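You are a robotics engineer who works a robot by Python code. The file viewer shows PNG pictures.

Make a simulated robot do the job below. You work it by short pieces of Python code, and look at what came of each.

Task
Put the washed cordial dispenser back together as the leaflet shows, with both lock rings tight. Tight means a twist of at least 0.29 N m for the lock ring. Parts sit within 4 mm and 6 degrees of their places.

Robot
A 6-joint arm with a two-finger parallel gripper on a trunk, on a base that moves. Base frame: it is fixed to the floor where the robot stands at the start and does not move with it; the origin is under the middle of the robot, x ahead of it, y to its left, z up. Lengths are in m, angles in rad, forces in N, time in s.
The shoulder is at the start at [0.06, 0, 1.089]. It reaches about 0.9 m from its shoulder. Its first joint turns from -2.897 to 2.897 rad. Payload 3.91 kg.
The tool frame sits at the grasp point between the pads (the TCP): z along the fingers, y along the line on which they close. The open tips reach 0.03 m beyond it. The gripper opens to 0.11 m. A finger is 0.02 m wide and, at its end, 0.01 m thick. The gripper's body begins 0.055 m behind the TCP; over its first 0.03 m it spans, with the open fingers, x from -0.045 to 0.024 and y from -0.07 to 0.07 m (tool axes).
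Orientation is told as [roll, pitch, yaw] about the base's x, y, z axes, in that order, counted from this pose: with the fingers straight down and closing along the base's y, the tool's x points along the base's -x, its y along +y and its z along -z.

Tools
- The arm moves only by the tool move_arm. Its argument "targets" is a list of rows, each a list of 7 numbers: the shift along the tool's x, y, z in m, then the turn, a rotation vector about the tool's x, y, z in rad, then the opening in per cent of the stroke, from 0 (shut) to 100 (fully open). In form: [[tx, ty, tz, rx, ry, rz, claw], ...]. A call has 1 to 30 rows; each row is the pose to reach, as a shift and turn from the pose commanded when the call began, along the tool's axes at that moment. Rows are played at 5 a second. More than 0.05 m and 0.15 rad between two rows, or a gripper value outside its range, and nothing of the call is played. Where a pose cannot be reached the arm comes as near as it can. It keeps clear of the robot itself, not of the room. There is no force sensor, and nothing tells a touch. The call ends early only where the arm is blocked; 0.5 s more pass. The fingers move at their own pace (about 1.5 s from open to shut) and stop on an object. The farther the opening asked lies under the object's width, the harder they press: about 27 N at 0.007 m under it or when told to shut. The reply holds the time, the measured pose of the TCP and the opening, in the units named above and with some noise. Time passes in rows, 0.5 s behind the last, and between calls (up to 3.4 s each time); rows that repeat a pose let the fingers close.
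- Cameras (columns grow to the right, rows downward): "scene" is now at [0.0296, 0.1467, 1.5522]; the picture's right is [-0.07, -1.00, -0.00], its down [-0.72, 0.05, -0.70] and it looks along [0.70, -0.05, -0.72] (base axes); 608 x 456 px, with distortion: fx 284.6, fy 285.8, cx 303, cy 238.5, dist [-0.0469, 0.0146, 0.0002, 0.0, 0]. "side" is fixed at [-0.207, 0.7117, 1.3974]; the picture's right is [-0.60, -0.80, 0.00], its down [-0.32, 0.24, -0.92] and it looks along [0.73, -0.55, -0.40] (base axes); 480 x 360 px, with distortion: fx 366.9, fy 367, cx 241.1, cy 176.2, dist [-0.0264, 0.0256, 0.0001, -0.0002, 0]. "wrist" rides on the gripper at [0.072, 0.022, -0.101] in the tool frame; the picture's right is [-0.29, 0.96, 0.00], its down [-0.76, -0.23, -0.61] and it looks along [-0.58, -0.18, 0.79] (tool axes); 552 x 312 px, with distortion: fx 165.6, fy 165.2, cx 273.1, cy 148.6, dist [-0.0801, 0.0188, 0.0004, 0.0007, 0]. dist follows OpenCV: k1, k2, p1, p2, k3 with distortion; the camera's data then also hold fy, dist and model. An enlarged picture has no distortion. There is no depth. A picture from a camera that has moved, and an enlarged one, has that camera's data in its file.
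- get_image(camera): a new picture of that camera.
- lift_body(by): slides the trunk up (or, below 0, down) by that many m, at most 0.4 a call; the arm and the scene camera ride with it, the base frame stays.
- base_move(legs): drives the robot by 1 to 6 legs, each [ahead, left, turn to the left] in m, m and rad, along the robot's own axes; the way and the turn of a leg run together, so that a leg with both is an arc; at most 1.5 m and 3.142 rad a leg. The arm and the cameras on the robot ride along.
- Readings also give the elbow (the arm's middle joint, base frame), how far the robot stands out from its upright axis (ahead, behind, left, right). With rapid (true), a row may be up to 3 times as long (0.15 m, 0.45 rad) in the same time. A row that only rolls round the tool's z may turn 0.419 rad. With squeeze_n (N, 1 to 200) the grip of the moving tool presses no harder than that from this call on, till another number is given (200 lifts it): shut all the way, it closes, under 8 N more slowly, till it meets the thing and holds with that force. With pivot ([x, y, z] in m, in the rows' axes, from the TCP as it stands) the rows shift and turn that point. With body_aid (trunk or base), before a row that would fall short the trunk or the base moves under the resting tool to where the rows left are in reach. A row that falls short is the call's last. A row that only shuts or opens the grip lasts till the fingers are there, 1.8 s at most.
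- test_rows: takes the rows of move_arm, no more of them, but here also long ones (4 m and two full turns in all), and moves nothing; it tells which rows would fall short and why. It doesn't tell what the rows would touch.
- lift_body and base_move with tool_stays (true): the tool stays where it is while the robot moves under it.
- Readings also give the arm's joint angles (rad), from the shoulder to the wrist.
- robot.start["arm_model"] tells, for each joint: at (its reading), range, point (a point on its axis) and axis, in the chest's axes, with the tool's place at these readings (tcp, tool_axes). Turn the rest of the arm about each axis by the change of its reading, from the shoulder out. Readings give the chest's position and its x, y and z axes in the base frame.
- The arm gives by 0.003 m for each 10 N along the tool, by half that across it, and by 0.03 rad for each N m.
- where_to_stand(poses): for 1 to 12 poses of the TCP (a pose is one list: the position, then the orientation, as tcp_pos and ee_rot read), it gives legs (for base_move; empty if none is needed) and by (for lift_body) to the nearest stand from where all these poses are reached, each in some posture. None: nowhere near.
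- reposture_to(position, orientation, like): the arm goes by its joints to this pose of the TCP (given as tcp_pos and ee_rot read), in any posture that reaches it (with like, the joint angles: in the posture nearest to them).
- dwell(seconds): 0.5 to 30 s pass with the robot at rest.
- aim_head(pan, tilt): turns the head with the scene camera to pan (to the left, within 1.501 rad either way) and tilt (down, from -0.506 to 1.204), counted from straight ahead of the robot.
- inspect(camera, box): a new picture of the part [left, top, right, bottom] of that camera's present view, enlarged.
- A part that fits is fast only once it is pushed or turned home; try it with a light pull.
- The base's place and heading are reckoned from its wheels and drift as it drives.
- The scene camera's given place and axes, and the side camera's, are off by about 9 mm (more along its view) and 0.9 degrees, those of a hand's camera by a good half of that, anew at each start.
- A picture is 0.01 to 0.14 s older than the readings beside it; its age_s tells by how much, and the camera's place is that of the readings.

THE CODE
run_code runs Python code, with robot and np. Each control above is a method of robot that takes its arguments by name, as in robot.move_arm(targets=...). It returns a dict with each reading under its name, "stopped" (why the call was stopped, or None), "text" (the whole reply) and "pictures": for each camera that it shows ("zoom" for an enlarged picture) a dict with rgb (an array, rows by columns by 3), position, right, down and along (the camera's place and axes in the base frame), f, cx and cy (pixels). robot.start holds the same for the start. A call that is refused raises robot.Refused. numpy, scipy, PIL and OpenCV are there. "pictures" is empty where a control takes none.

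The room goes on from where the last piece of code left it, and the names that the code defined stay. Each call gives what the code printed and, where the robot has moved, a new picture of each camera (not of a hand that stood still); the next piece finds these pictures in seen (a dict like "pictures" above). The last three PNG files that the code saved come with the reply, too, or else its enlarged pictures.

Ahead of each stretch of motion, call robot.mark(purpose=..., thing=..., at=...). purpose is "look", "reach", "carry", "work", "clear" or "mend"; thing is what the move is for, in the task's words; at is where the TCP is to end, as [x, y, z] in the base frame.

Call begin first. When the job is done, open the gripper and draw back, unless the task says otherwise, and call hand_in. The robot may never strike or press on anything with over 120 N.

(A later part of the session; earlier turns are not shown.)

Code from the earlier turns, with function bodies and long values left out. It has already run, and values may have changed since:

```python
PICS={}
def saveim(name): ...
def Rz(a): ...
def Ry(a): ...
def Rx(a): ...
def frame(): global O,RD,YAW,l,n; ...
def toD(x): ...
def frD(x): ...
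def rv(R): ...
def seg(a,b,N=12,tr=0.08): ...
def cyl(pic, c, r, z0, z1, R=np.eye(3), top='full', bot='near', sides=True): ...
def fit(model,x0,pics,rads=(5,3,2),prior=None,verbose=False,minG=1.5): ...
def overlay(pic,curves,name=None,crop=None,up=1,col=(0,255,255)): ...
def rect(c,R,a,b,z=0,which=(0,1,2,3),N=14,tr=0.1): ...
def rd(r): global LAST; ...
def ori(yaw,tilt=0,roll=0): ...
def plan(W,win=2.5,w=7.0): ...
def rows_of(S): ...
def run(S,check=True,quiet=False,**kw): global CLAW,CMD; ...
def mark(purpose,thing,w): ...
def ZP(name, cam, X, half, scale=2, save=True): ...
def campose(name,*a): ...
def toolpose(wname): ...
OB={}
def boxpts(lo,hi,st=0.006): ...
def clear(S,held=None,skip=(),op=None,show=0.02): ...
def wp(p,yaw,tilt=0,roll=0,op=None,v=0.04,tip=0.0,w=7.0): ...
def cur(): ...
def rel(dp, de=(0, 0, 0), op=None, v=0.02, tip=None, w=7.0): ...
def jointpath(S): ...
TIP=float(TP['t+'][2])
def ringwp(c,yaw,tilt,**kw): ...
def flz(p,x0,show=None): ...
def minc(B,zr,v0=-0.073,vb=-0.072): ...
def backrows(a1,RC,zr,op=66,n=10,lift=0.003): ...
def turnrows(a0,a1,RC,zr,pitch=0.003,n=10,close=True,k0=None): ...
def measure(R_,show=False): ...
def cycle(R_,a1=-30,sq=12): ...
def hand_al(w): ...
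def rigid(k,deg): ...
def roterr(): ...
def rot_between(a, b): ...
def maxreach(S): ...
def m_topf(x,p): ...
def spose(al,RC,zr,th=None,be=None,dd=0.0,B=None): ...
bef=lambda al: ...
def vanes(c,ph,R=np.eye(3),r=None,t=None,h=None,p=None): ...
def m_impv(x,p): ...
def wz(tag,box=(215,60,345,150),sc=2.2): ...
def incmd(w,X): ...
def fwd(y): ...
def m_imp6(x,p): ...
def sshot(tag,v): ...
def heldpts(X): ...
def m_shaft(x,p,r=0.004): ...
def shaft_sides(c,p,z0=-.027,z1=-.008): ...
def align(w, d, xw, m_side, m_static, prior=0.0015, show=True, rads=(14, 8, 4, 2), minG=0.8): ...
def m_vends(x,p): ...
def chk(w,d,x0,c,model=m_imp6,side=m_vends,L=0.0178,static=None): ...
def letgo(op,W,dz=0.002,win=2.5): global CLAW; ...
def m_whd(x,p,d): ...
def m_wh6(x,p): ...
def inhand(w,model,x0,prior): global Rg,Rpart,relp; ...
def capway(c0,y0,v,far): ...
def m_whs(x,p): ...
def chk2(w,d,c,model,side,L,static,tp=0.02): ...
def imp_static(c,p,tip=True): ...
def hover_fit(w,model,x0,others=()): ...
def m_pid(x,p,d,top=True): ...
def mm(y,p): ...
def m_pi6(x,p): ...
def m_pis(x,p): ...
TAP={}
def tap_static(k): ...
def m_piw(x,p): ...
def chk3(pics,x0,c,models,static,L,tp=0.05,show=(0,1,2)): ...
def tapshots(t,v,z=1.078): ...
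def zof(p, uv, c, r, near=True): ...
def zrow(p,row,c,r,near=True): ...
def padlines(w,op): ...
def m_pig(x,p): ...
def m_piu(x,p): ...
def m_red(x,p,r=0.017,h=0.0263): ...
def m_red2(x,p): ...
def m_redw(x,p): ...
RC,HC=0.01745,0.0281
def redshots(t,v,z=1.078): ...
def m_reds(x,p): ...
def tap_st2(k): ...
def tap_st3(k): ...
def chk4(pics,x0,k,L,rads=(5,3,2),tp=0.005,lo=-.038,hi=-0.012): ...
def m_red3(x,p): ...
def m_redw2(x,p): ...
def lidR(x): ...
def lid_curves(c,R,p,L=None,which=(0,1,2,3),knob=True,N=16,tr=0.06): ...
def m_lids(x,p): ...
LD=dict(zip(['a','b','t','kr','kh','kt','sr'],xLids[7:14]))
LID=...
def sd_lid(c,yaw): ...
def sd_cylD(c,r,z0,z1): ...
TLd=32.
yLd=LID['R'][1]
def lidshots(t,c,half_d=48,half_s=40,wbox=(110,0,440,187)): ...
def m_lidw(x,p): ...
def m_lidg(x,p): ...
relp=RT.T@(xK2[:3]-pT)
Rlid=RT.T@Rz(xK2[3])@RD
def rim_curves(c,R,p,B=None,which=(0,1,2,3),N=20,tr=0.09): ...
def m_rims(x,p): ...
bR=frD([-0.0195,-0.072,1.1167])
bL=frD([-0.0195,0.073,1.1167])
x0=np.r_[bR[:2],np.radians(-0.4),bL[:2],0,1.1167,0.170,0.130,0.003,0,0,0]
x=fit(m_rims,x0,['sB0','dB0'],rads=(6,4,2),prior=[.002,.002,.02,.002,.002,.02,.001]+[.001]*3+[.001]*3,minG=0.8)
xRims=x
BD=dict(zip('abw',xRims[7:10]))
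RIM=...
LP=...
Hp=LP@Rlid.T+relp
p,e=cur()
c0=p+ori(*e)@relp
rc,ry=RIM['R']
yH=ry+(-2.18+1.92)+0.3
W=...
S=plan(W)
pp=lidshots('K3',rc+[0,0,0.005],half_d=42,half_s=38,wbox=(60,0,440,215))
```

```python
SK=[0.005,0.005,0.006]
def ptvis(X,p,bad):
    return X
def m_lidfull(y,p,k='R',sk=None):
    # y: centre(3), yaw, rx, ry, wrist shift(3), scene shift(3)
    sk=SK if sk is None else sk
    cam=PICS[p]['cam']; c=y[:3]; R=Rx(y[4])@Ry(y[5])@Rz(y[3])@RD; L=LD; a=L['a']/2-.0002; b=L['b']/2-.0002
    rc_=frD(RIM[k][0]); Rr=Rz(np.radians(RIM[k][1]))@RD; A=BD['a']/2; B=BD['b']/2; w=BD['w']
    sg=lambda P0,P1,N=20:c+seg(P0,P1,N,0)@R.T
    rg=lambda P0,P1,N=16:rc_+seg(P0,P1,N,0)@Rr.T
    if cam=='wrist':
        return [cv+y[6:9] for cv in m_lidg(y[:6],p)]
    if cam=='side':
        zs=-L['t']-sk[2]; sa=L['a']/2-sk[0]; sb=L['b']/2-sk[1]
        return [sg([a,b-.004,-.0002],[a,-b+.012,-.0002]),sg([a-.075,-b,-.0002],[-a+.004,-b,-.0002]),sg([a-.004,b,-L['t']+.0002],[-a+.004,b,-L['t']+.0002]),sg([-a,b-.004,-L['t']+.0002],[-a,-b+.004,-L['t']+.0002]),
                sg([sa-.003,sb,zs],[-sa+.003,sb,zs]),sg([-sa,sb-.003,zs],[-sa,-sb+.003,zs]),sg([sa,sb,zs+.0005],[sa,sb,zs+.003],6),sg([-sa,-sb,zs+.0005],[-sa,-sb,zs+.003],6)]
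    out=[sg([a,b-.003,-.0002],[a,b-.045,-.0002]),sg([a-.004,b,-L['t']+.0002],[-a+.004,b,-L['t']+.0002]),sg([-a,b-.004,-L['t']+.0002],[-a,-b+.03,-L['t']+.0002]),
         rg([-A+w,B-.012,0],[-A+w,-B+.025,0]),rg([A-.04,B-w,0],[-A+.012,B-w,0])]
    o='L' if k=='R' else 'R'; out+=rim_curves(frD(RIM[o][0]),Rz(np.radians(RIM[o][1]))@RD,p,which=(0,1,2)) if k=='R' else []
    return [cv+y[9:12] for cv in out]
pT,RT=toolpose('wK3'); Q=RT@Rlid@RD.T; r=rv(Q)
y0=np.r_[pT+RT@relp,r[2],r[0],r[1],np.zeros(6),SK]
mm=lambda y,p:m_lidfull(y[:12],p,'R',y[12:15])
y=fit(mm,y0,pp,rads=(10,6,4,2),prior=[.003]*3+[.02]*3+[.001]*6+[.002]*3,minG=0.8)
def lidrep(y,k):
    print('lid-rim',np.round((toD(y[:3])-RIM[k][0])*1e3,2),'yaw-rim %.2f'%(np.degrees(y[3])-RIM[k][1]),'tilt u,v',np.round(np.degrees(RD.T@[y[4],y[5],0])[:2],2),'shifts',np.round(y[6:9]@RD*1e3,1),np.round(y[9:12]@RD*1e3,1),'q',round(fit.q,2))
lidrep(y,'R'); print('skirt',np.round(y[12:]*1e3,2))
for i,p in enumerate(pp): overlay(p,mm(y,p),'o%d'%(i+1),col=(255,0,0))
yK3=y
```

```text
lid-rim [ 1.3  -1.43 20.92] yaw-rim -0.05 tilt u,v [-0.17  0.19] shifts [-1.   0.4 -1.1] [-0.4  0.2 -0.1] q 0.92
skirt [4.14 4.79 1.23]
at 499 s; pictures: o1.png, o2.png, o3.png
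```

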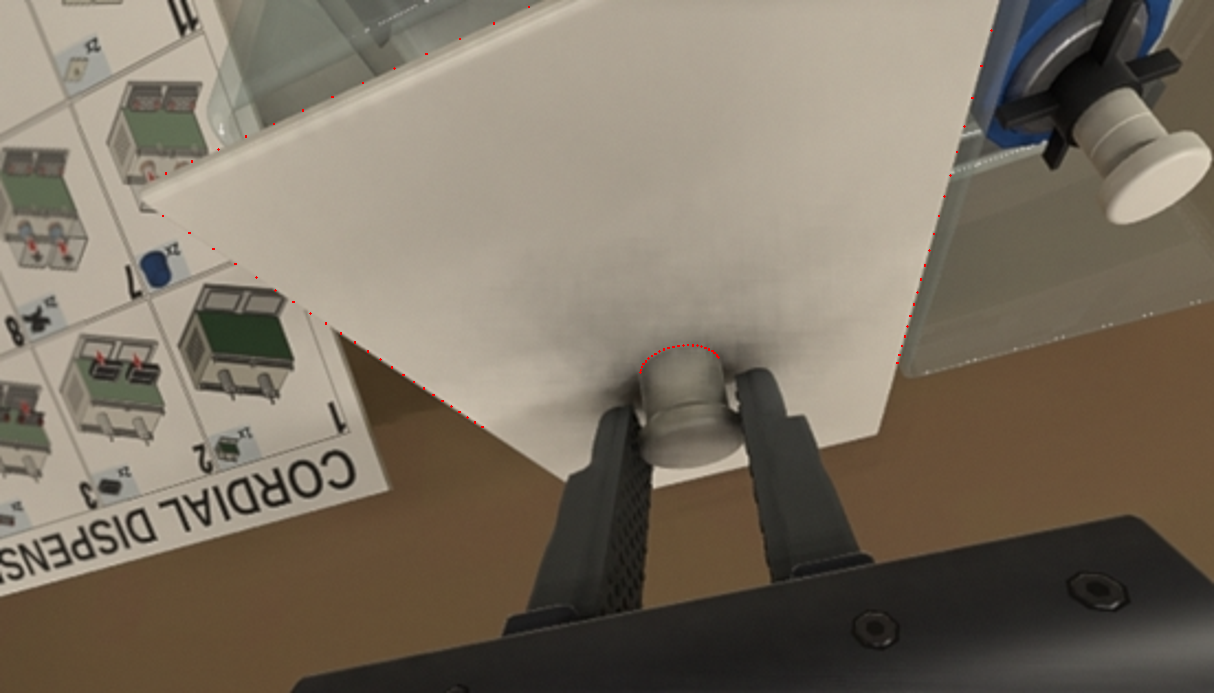

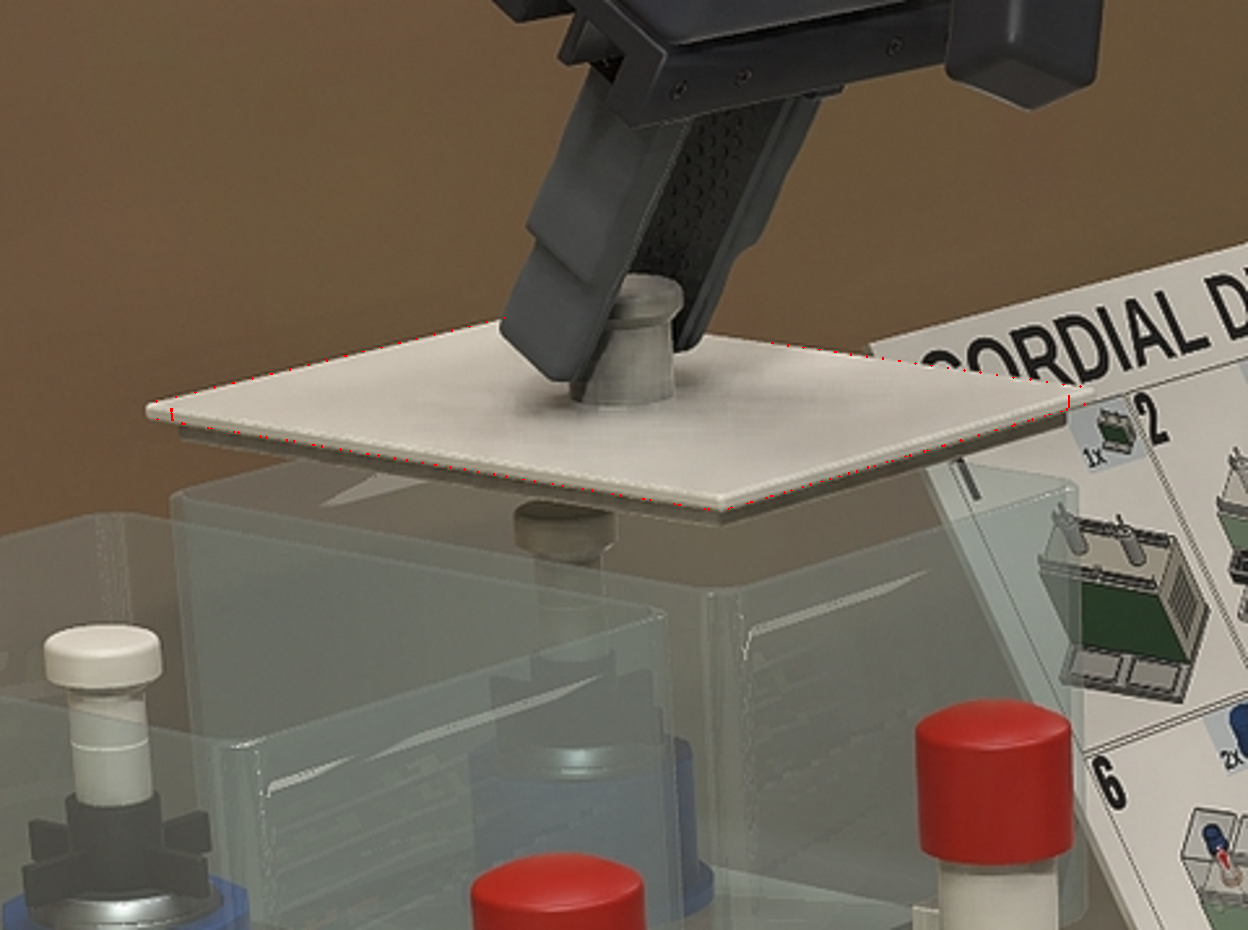

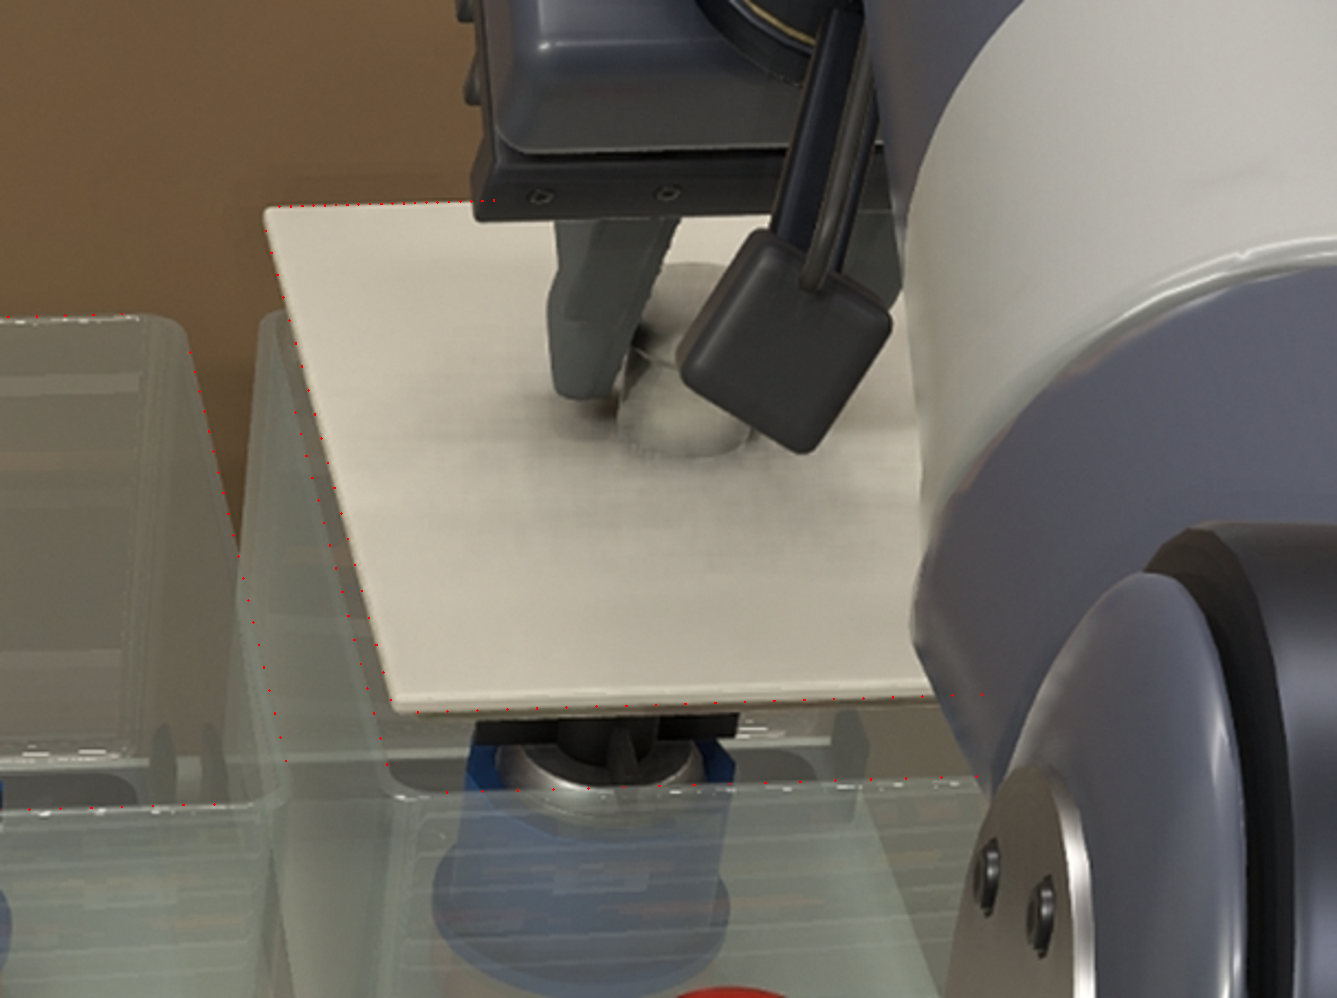

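```python
y0=yK3.copy(); y0[12:]=[0.0053,0.0053,0.0055]
y=fit(mm,y0,pp,rads=(2.5,2,2),prior=[.003]*3+[.02]*3+[.001]*6+[.002]*3,minG=0.8)
lidrep(y,'R'); print('skirt',np.round(y[12:]*1e3,2))
overlay(pp[1],mm(y,pp[1]),'o2',col=(255,0,0)); yK3=y
```

```text
lid-rim [ 1.1  -1.44 20.97] yaw-rim -0.08 tilt u,v [-0.16  0.19] shifts [-0.8  0.4 -1.1] [-0.5  0.2 -0. ] q 0.92
skirt [4.91 5.34 4.65]
at 499 s; pictures: o2.png
```

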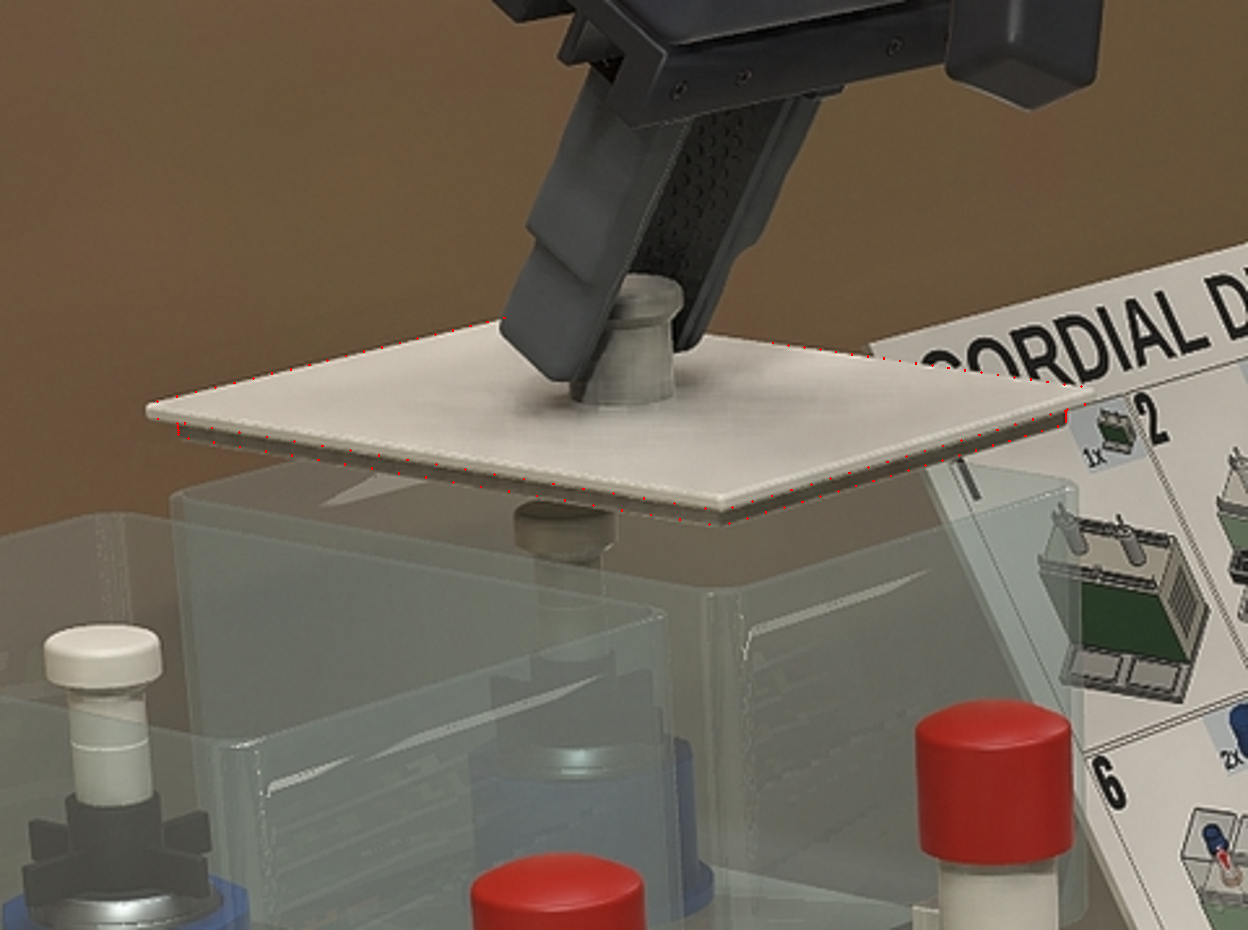

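```python
SK=list(yK3[12:15])
W=[rel((-0.85,1.05,-8),v=0.005),rel((-0.85,1.05,-18.3),v=0.004)]
S=plan(W); mark('carry','lid',W[-1]); run(S)
pp=lidshots('K4',rc+[0,0,0.0],half_d=42,half_s=38,wbox=(60,0,440,215))
def m_lid2(y,p,k='R'):
    C=m_lidfull(y,p,k); cam=PICS[p]['cam']
    if cam=='side': return C[:4]
    if cam=='scene': return C[:3]+C[5:]
    return C
pT,RT=toolpose(pp[0]); r=rv(RT@Rlid@RD.T); y0=np.r_[pT+RT@relp,r[2],r[0],r[1],np.zeros(6)]
y=fit(m_lid2,y0,pp,rads=(10,6,4,2),prior=[.003]*3+[.02]*3+[.001]*6,minG=0.8); lidrep(y,'R')
for i,p in enumerate(pp): overlay(p,m_lid2(y,p),'o%d'%(i+1),col=(255,0,0))
```

```text
t 500.4 stop None tipD [ -12.9  -72.  1137.2] eul [-0.5  32.22 -0.17] cam-cmd [ 2.1 -1.   6.2] read-cmd [-0.9 -1.7  6.5] deg [-0.14 -0.22 -0.39] open 0.0284 q [0.108, 1.105, 0.0, 0.391, 0.056, 1.086, -0.112] trunk 0.003
lid-rim [-0.05  0.24  6.43] yaw-rim -0.01 tilt u,v [-0.14  1.61] shifts [-0.1 -0.2  1.6] [-0.2  0.2 -0.2] q 0.94
at 500 s; pictures: scene, wrist, side, o1.png, o2.png, o3.png
```

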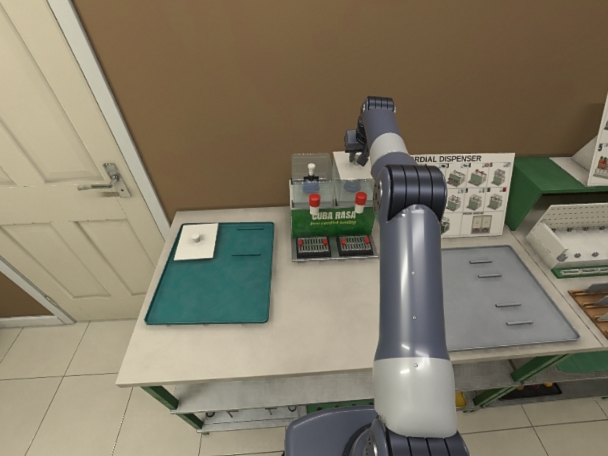

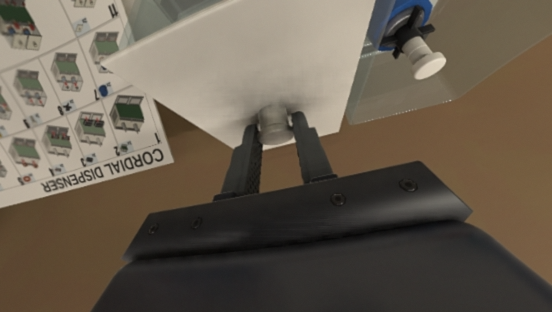

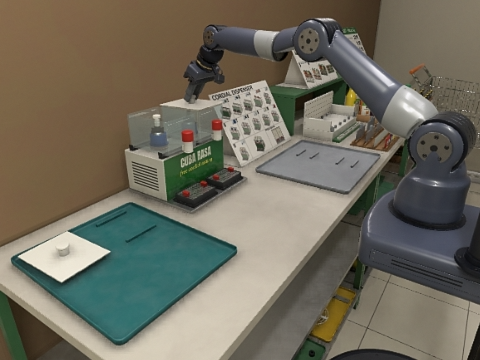

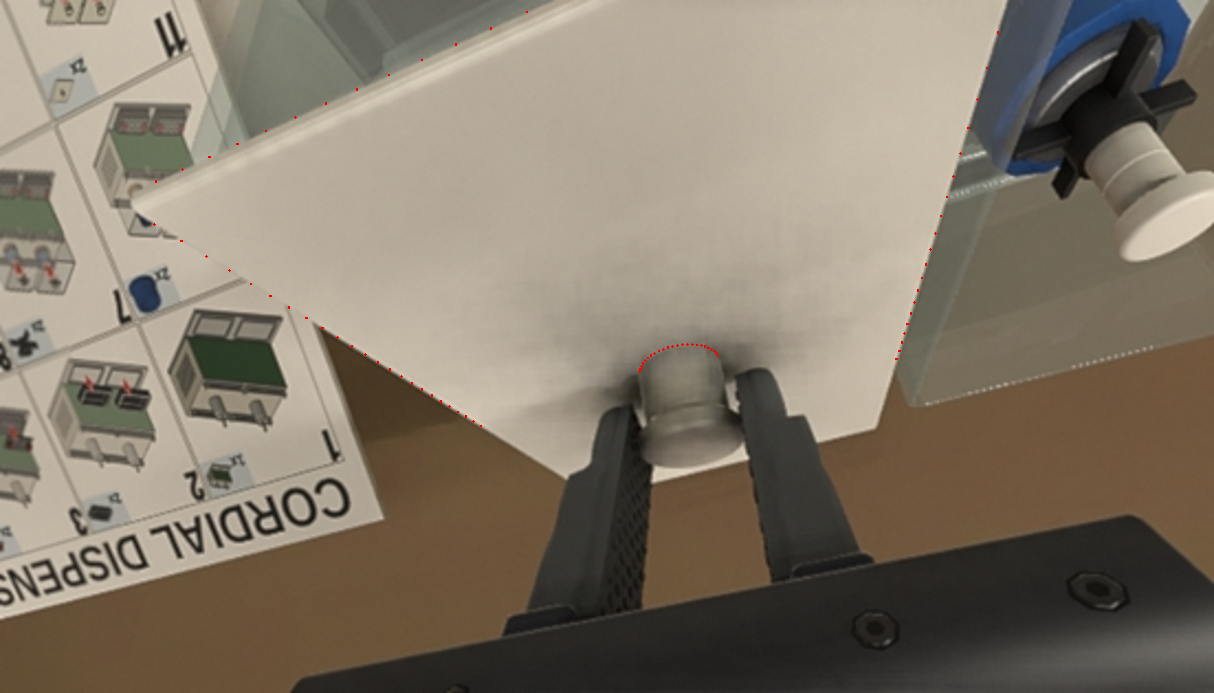

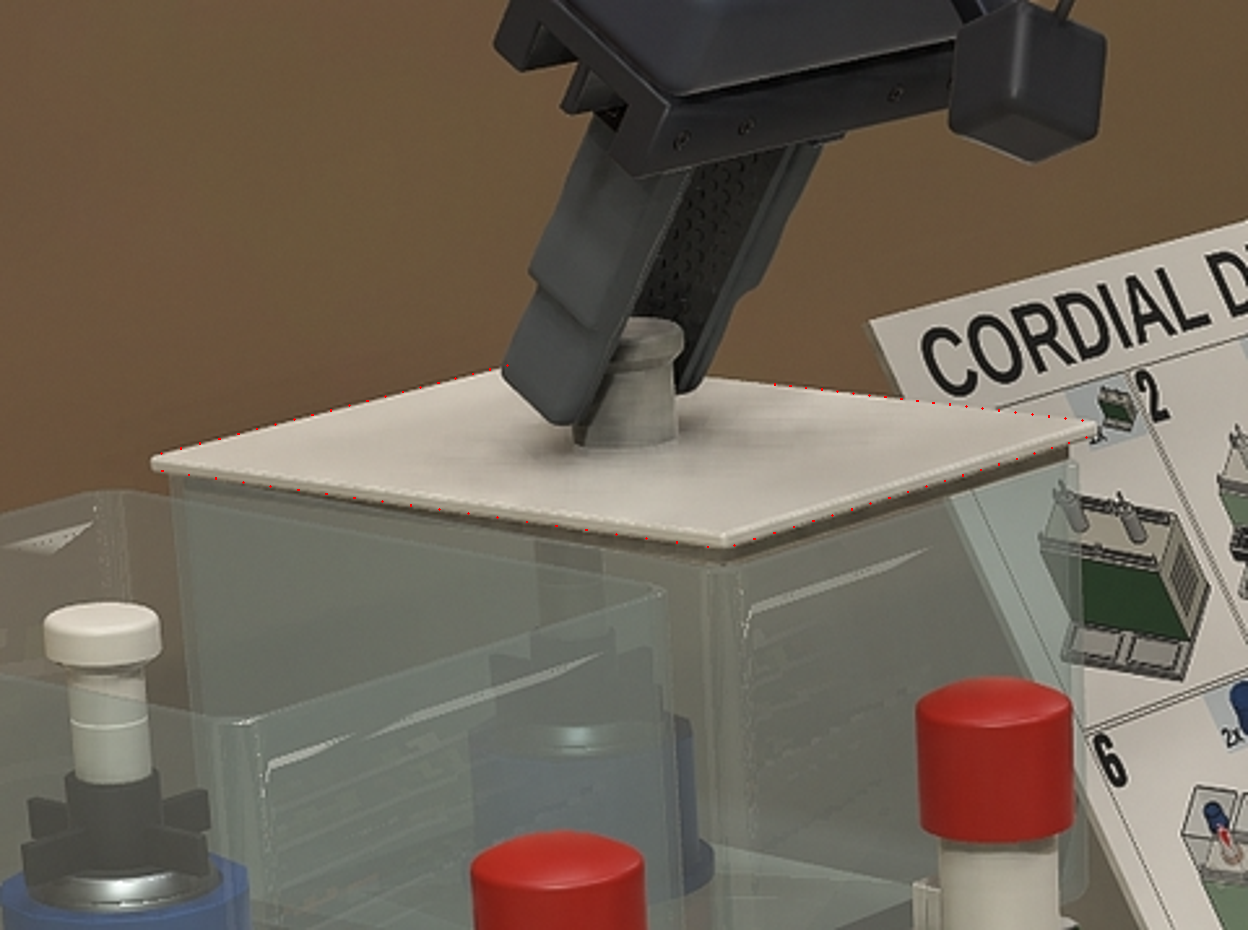

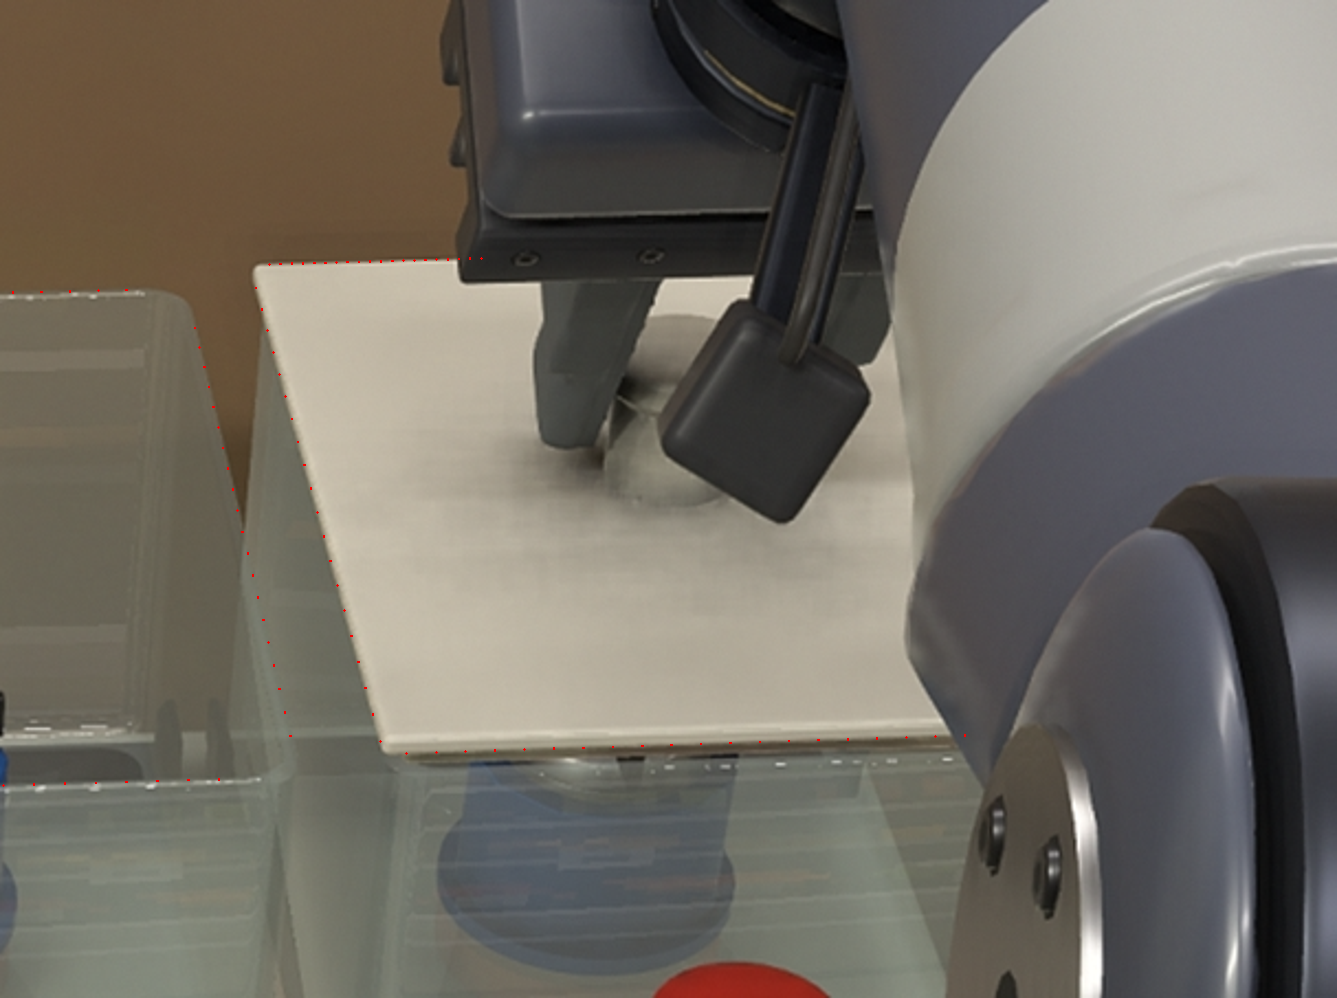

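```python
yK4=y.copy()
ZP('dc1','side',[-0.105,-0.008,1.118],12,2.6); ZP('dc2','side',[-0.105,-0.135,1.118],12,2.6); ZP('dc3','side',[0.065,-0.008,1.118],12,2.6)
```

```text
at 500 s; pictures: dc1.png, dc2.png, dc3.png
```

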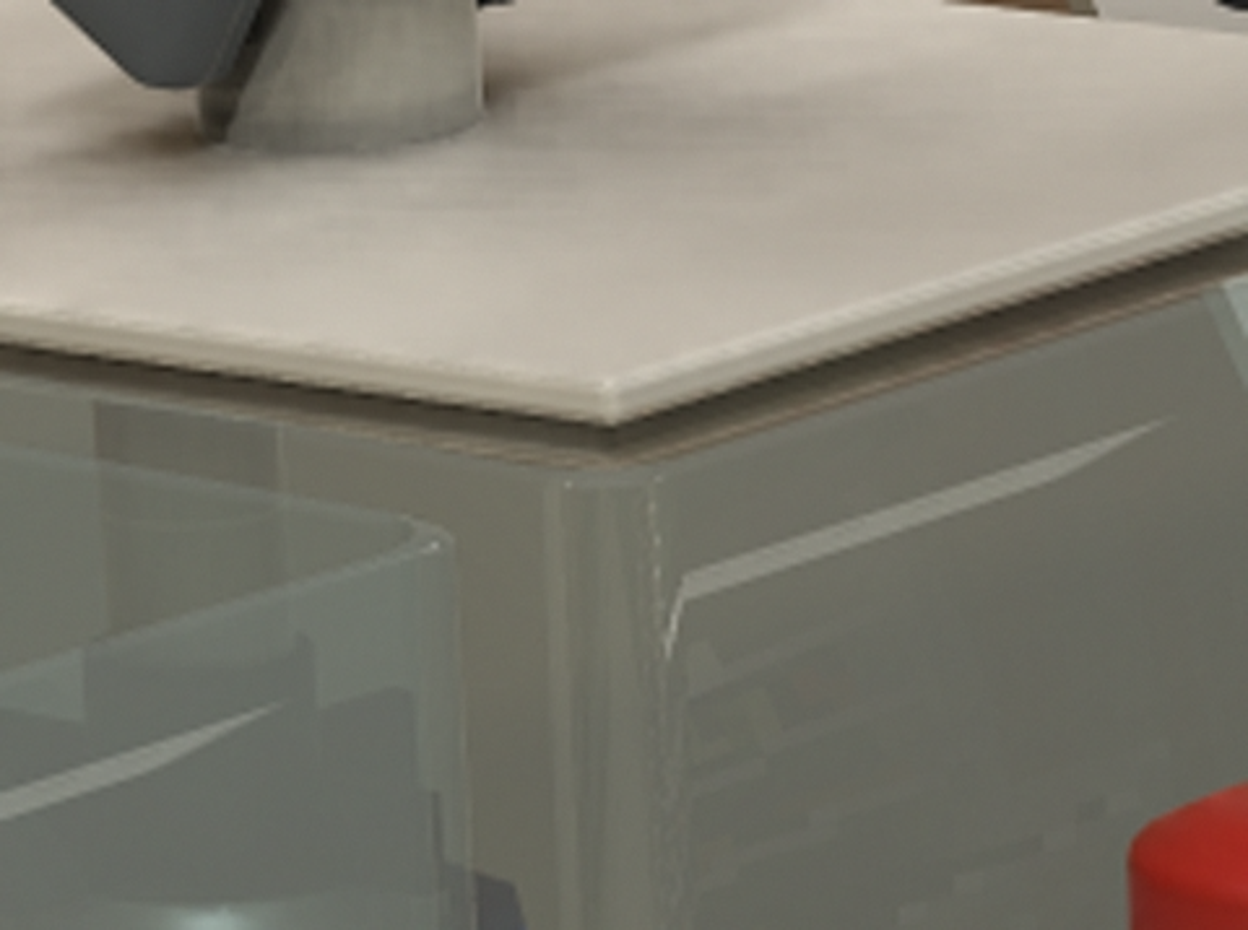

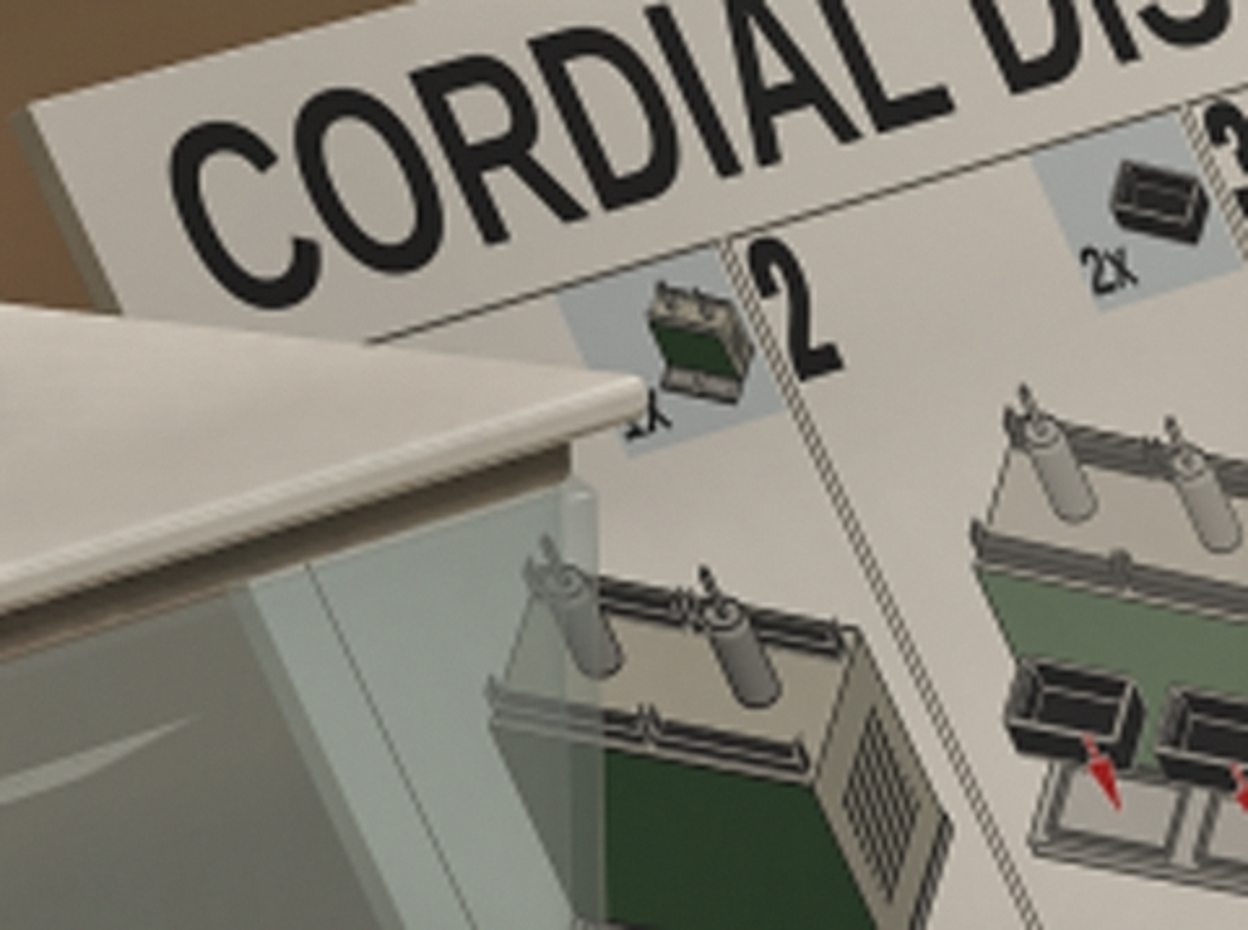

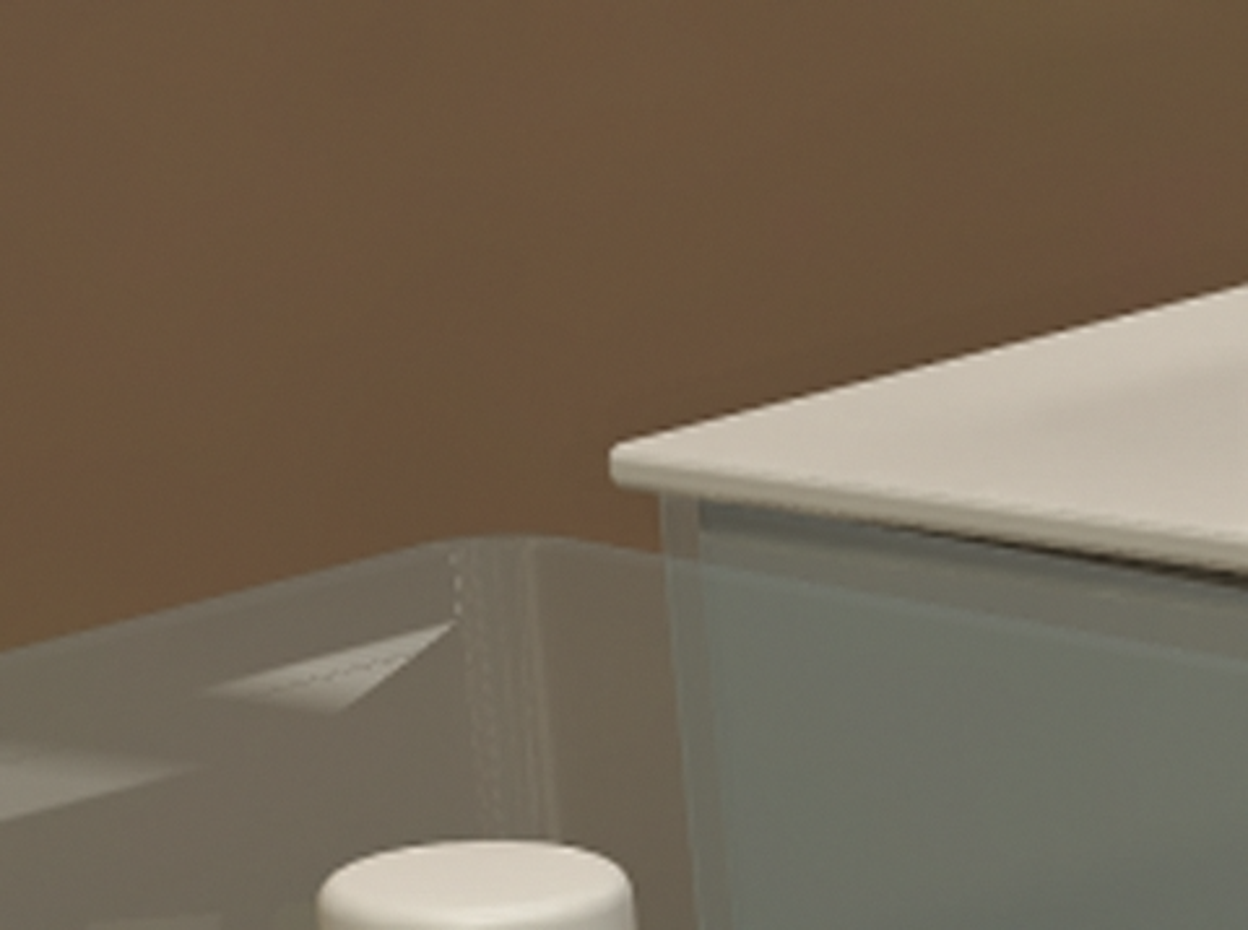

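```python
W=[rel((0.3,0,3.0),v=0.0033),rel((1.3,-0.1,3.0),v=0.0006),rel((1.3,-0.1,-0.5),v=0.002)]
S=plan(W,win=1.0); mark('mend','lid',W[-1]); run(S)
def lidcheck(t,k):
    pp=lidshots(t,RIM[k][0],half_d=42,half_s=38,wbox=(60,0,440,215))
    pT,RT=toolpose(pp[0]); r=rv(RT@Rlid@RD.T); y0=np.r_[pT+RT@relp,r[2],r[0],r[1],np.zeros(6)]
    m=lambda y,p:m_lid2(y,p,k)
    y=fit(m,y0,pp,rads=(12,6,4,2),prior=[.003]*3+[.02]*3+[.001]*6,minG=0.8); lidrep(y,k)
    for i,p in enumerate(pp): overlay(p,m(y,p),'o%d'%(i+1),col=(255,0,0))
    return y
yK5=lidcheck('K5','R')
```

```text
t 501.8 stop None tipD [ -13.5  -71.3 1132.7] eul [-0.33 31.89 -0.37] cam-cmd [ 0.3 -0.1  2.2] read-cmd [-1.7 -1.   3.2] deg [-0.31  0.11 -0.34] open 0.0284 q [0.108, 1.114, 0.0, 0.379, 0.054, 1.093, -0.11] trunk 0.003
lid-rim [1.86 0.05 3.92] yaw-rim 0.03 tilt u,v [-0.08 -0.  ] shifts [-2.1  0.5 -0.3] [-0.2  0.2 -0.2] q 0.95
at 502 s; pictures: scene, wrist, side, o1.png, o2.png, o3.png
```

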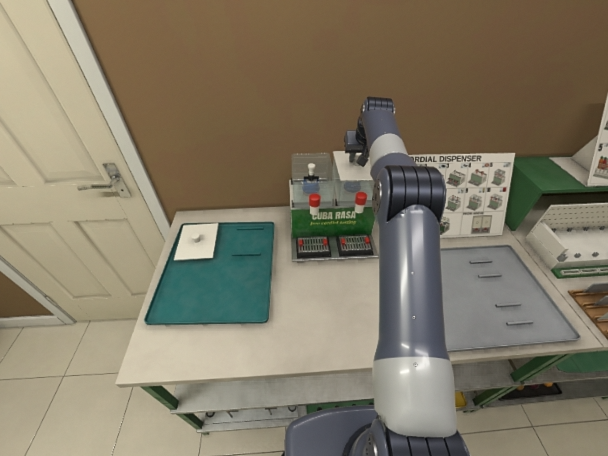

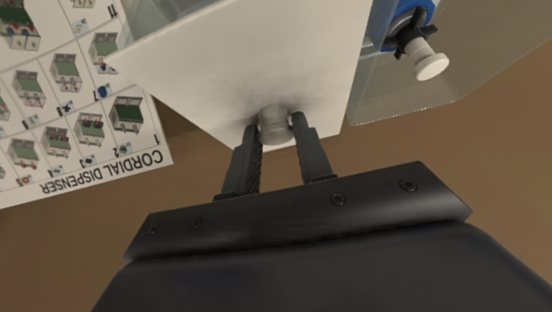

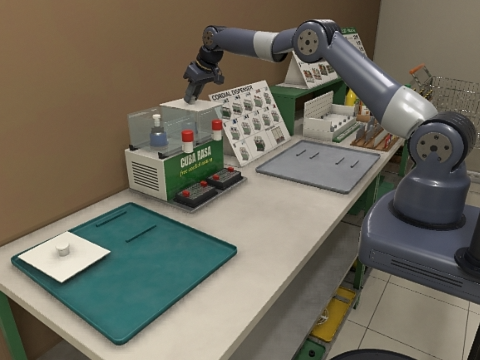

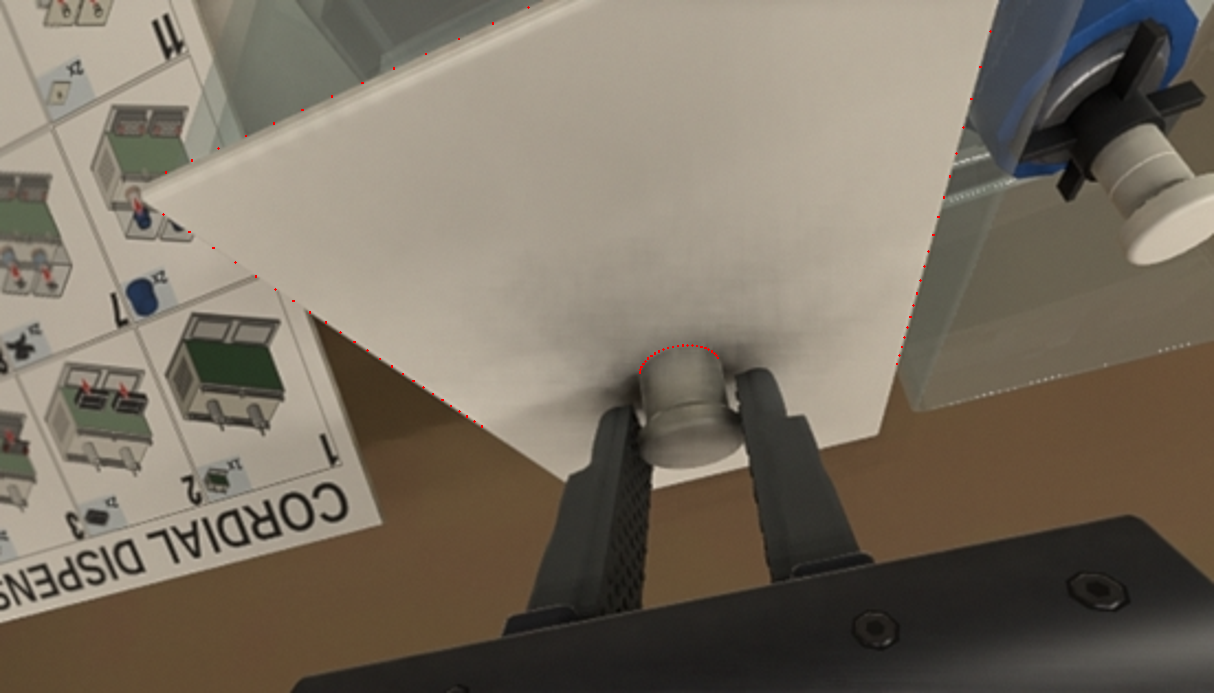

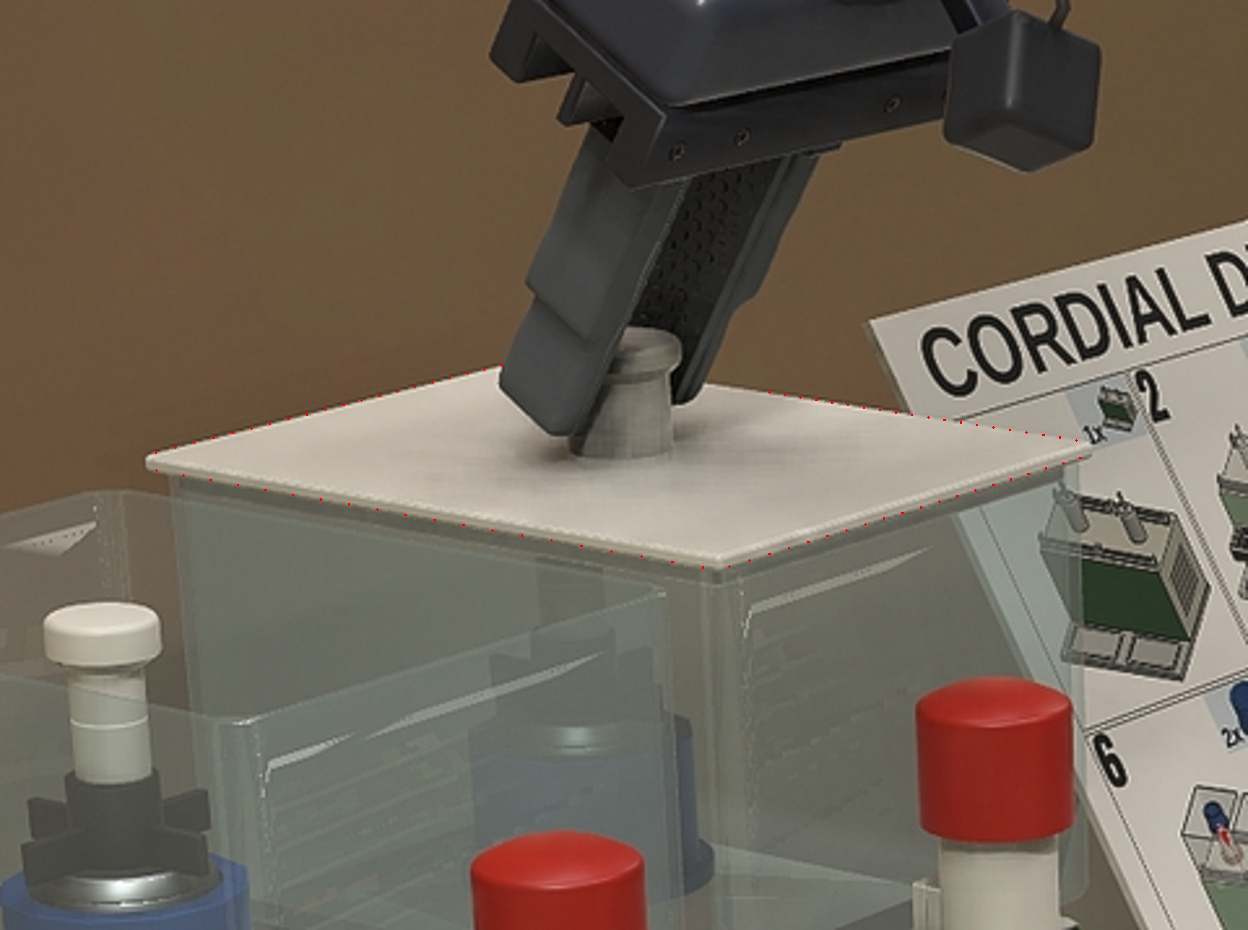

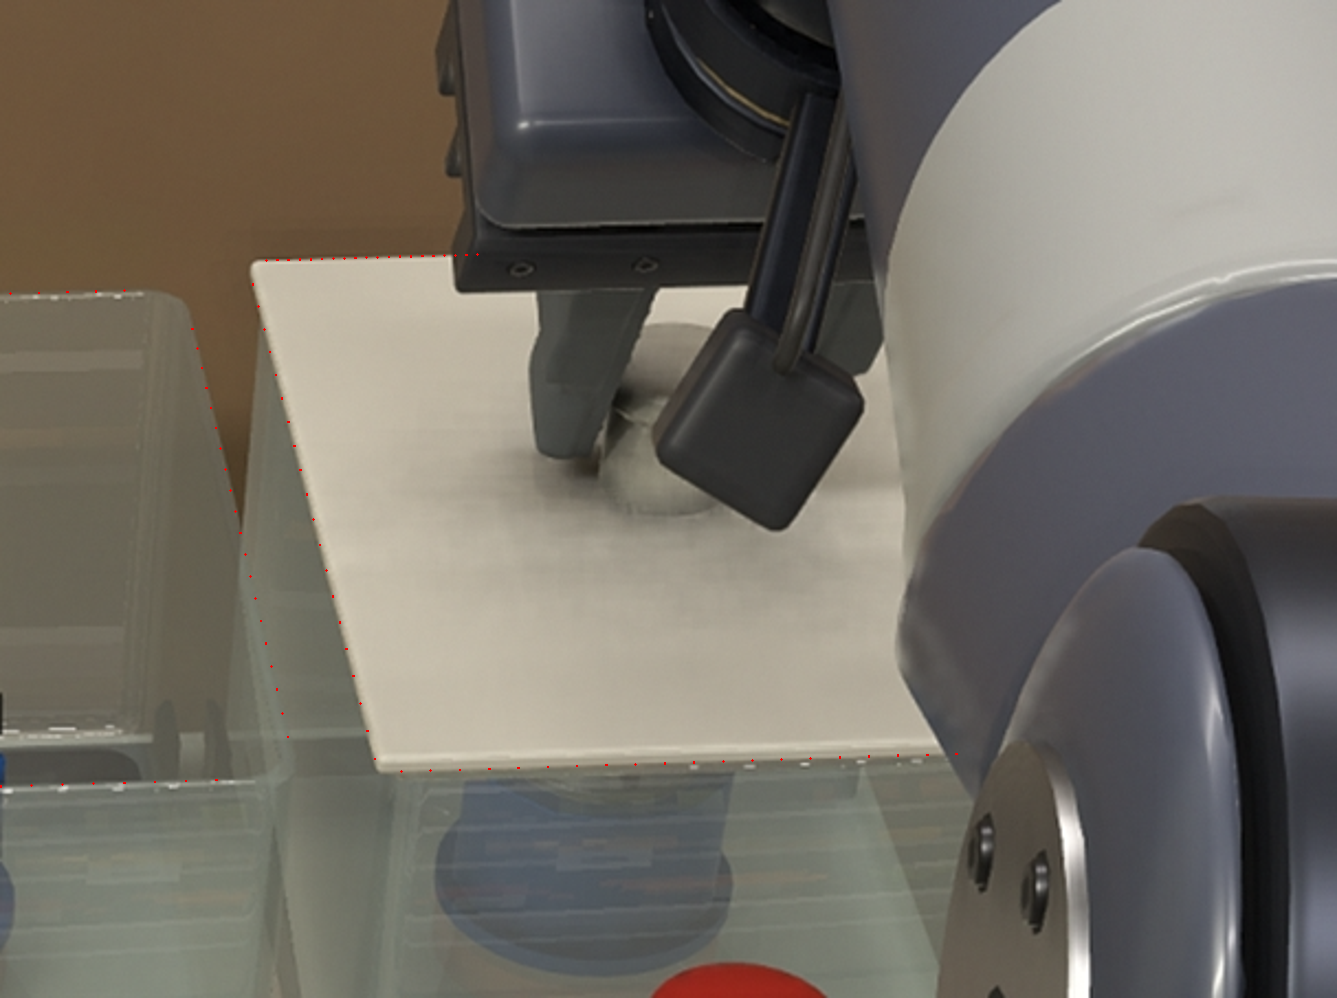

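```python
cR_=toD(yK5[:3]); OB['lidR']=sd_lid(cR_+[0,0,0],-0.2); OB['knobR']=sd_cylD(cR_,0.014,1.12,1.146)
yL2=LID['L'][1]; kL=LID['L'][0]+[0,0,0.0222]; zax=ori(yL2,TLd)[:,2]; gL=kL+zax*0.0115; DV=0.145
W=[rel((-22,0,32),op=46,v=0.016), wp([-0.085,0.06,1.172],0,TLd,v=0.04,tip=TIP), wp([-0.130,0.245,1.10],1,TLd,v=0.044,tip=TIP), wp(gL-zax*0.085-[0,DV,0],yL2,TLd,v=0.04,tip=TIP)]
S=letgo(46,W,dz=0.002); clear(S,show=0.04); print(maxreach(S)); jointpath(S); print(robot.test_rows(targets=rows_of(S))['text'])
for k,cl in S: print(np.round((k[:3]+ori(*k[3:])[:,2]*TIP)*1e3),np.round(k[3:]),round(cl*1.1))
print({k:v for k,v in LAST.items() if k not in ('text','pictures')})
```

```text
rows 20 near: {'fing-setR': (np.float64(28.8), 0), 'fing-setL': (np.float64(14.1), 12), 'fing-capR': (np.float64(25.5), 0), 'fing-lidR': (np.float64(5.8), 0), 'fing-knobR': (np.float64(7.9), 4)}
0.6764
joint min [-0.56  0.82  0.    0.37 -0.4   0.74 -0.12] max [0.11 1.21 0.   0.92 0.07 1.09 0.76] step [0.07 0.07 0.   0.09 0.05 0.04 0.09] err 0.0
every row is in reach
[ -14.  -71. 1133.] [-0. 32. -0.] 46
[ -14.  -71. 1133.] [-0. 32. -0.] 46
[ -16.  -71. 1133.] [-0. 32. -0.] 46
[ -21.  -71. 1140.] [-0. 32. -0.] 46
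[ -29.  -69. 1152.] [-0. 32. -0.] 46
[ -40.  -55. 1160.] [-0. 32. -0.] 46
[ -52.  -28. 1165.] [-0. 32. -0.] 46
[ -65.    8. 1168.] [-0. 32. -0.] 46
[ -78.   45. 1168.] [ 0. 32. -0.] 46
[ -90.   82. 1161.] [ 0. 32. -0.] 46
[-100.  120. 1148.] [ 0. 32.  0.] 46
[-109.  159. 1133.] [ 1. 32.  0.] 46
[-118.  198. 1118.] [ 1. 32.  0.] 46
[-125.  232. 1099.] [ 1. 32.  0.] 46
[-129.  261. 1074.] [ 1. 32.  0.] 46
[-129.  283. 1043.] [ 1. 32.  0.] 46
[-128.  305. 1011.] [ 2. 32.  0.] 46
[-127.  325.  981.] [ 2. 32.  0.] 46
[-127.  337.  963.] [ 2. 32.  0.] 46
[-126.  342.  956.] [ 2. 32.  0.] 46
{'stopped': None, 'time_s': 501.8, 'tcp_pos': [0.8628, 0.1027, 1.1563], 'ee_rot': [-0.005, -0.56, 0.319], 'opening': 0.0284, 'joint angles': [0.108, 1.114, 0.0, 0.379, 0.054, 1.093, -0.11], 'elbow': [0.4301, -0.0047, 1.3341], "joints allow a turn about the tool's z of": [3.142, -2.793], 'trunk travel left (down, up)': [-0.587, 0.003], 'robot x, y, heading': [0.0681, -0.0876, 0.33], 'stands out': [0.841, 0.296, 0.296, 0.296], 'chest position': [0.0683, -0.0913, 1.1476], 'chest axes': [[0.9465, 0.3227, -0.0011], [-0.3227, 0.9465, -0.0002], [0.001, 0.0006, 1.0]], 'head pan, tilt': [-0.065, 0.799], 'stand': 3}
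at 502 s; pictures: scene, wrist, side
```

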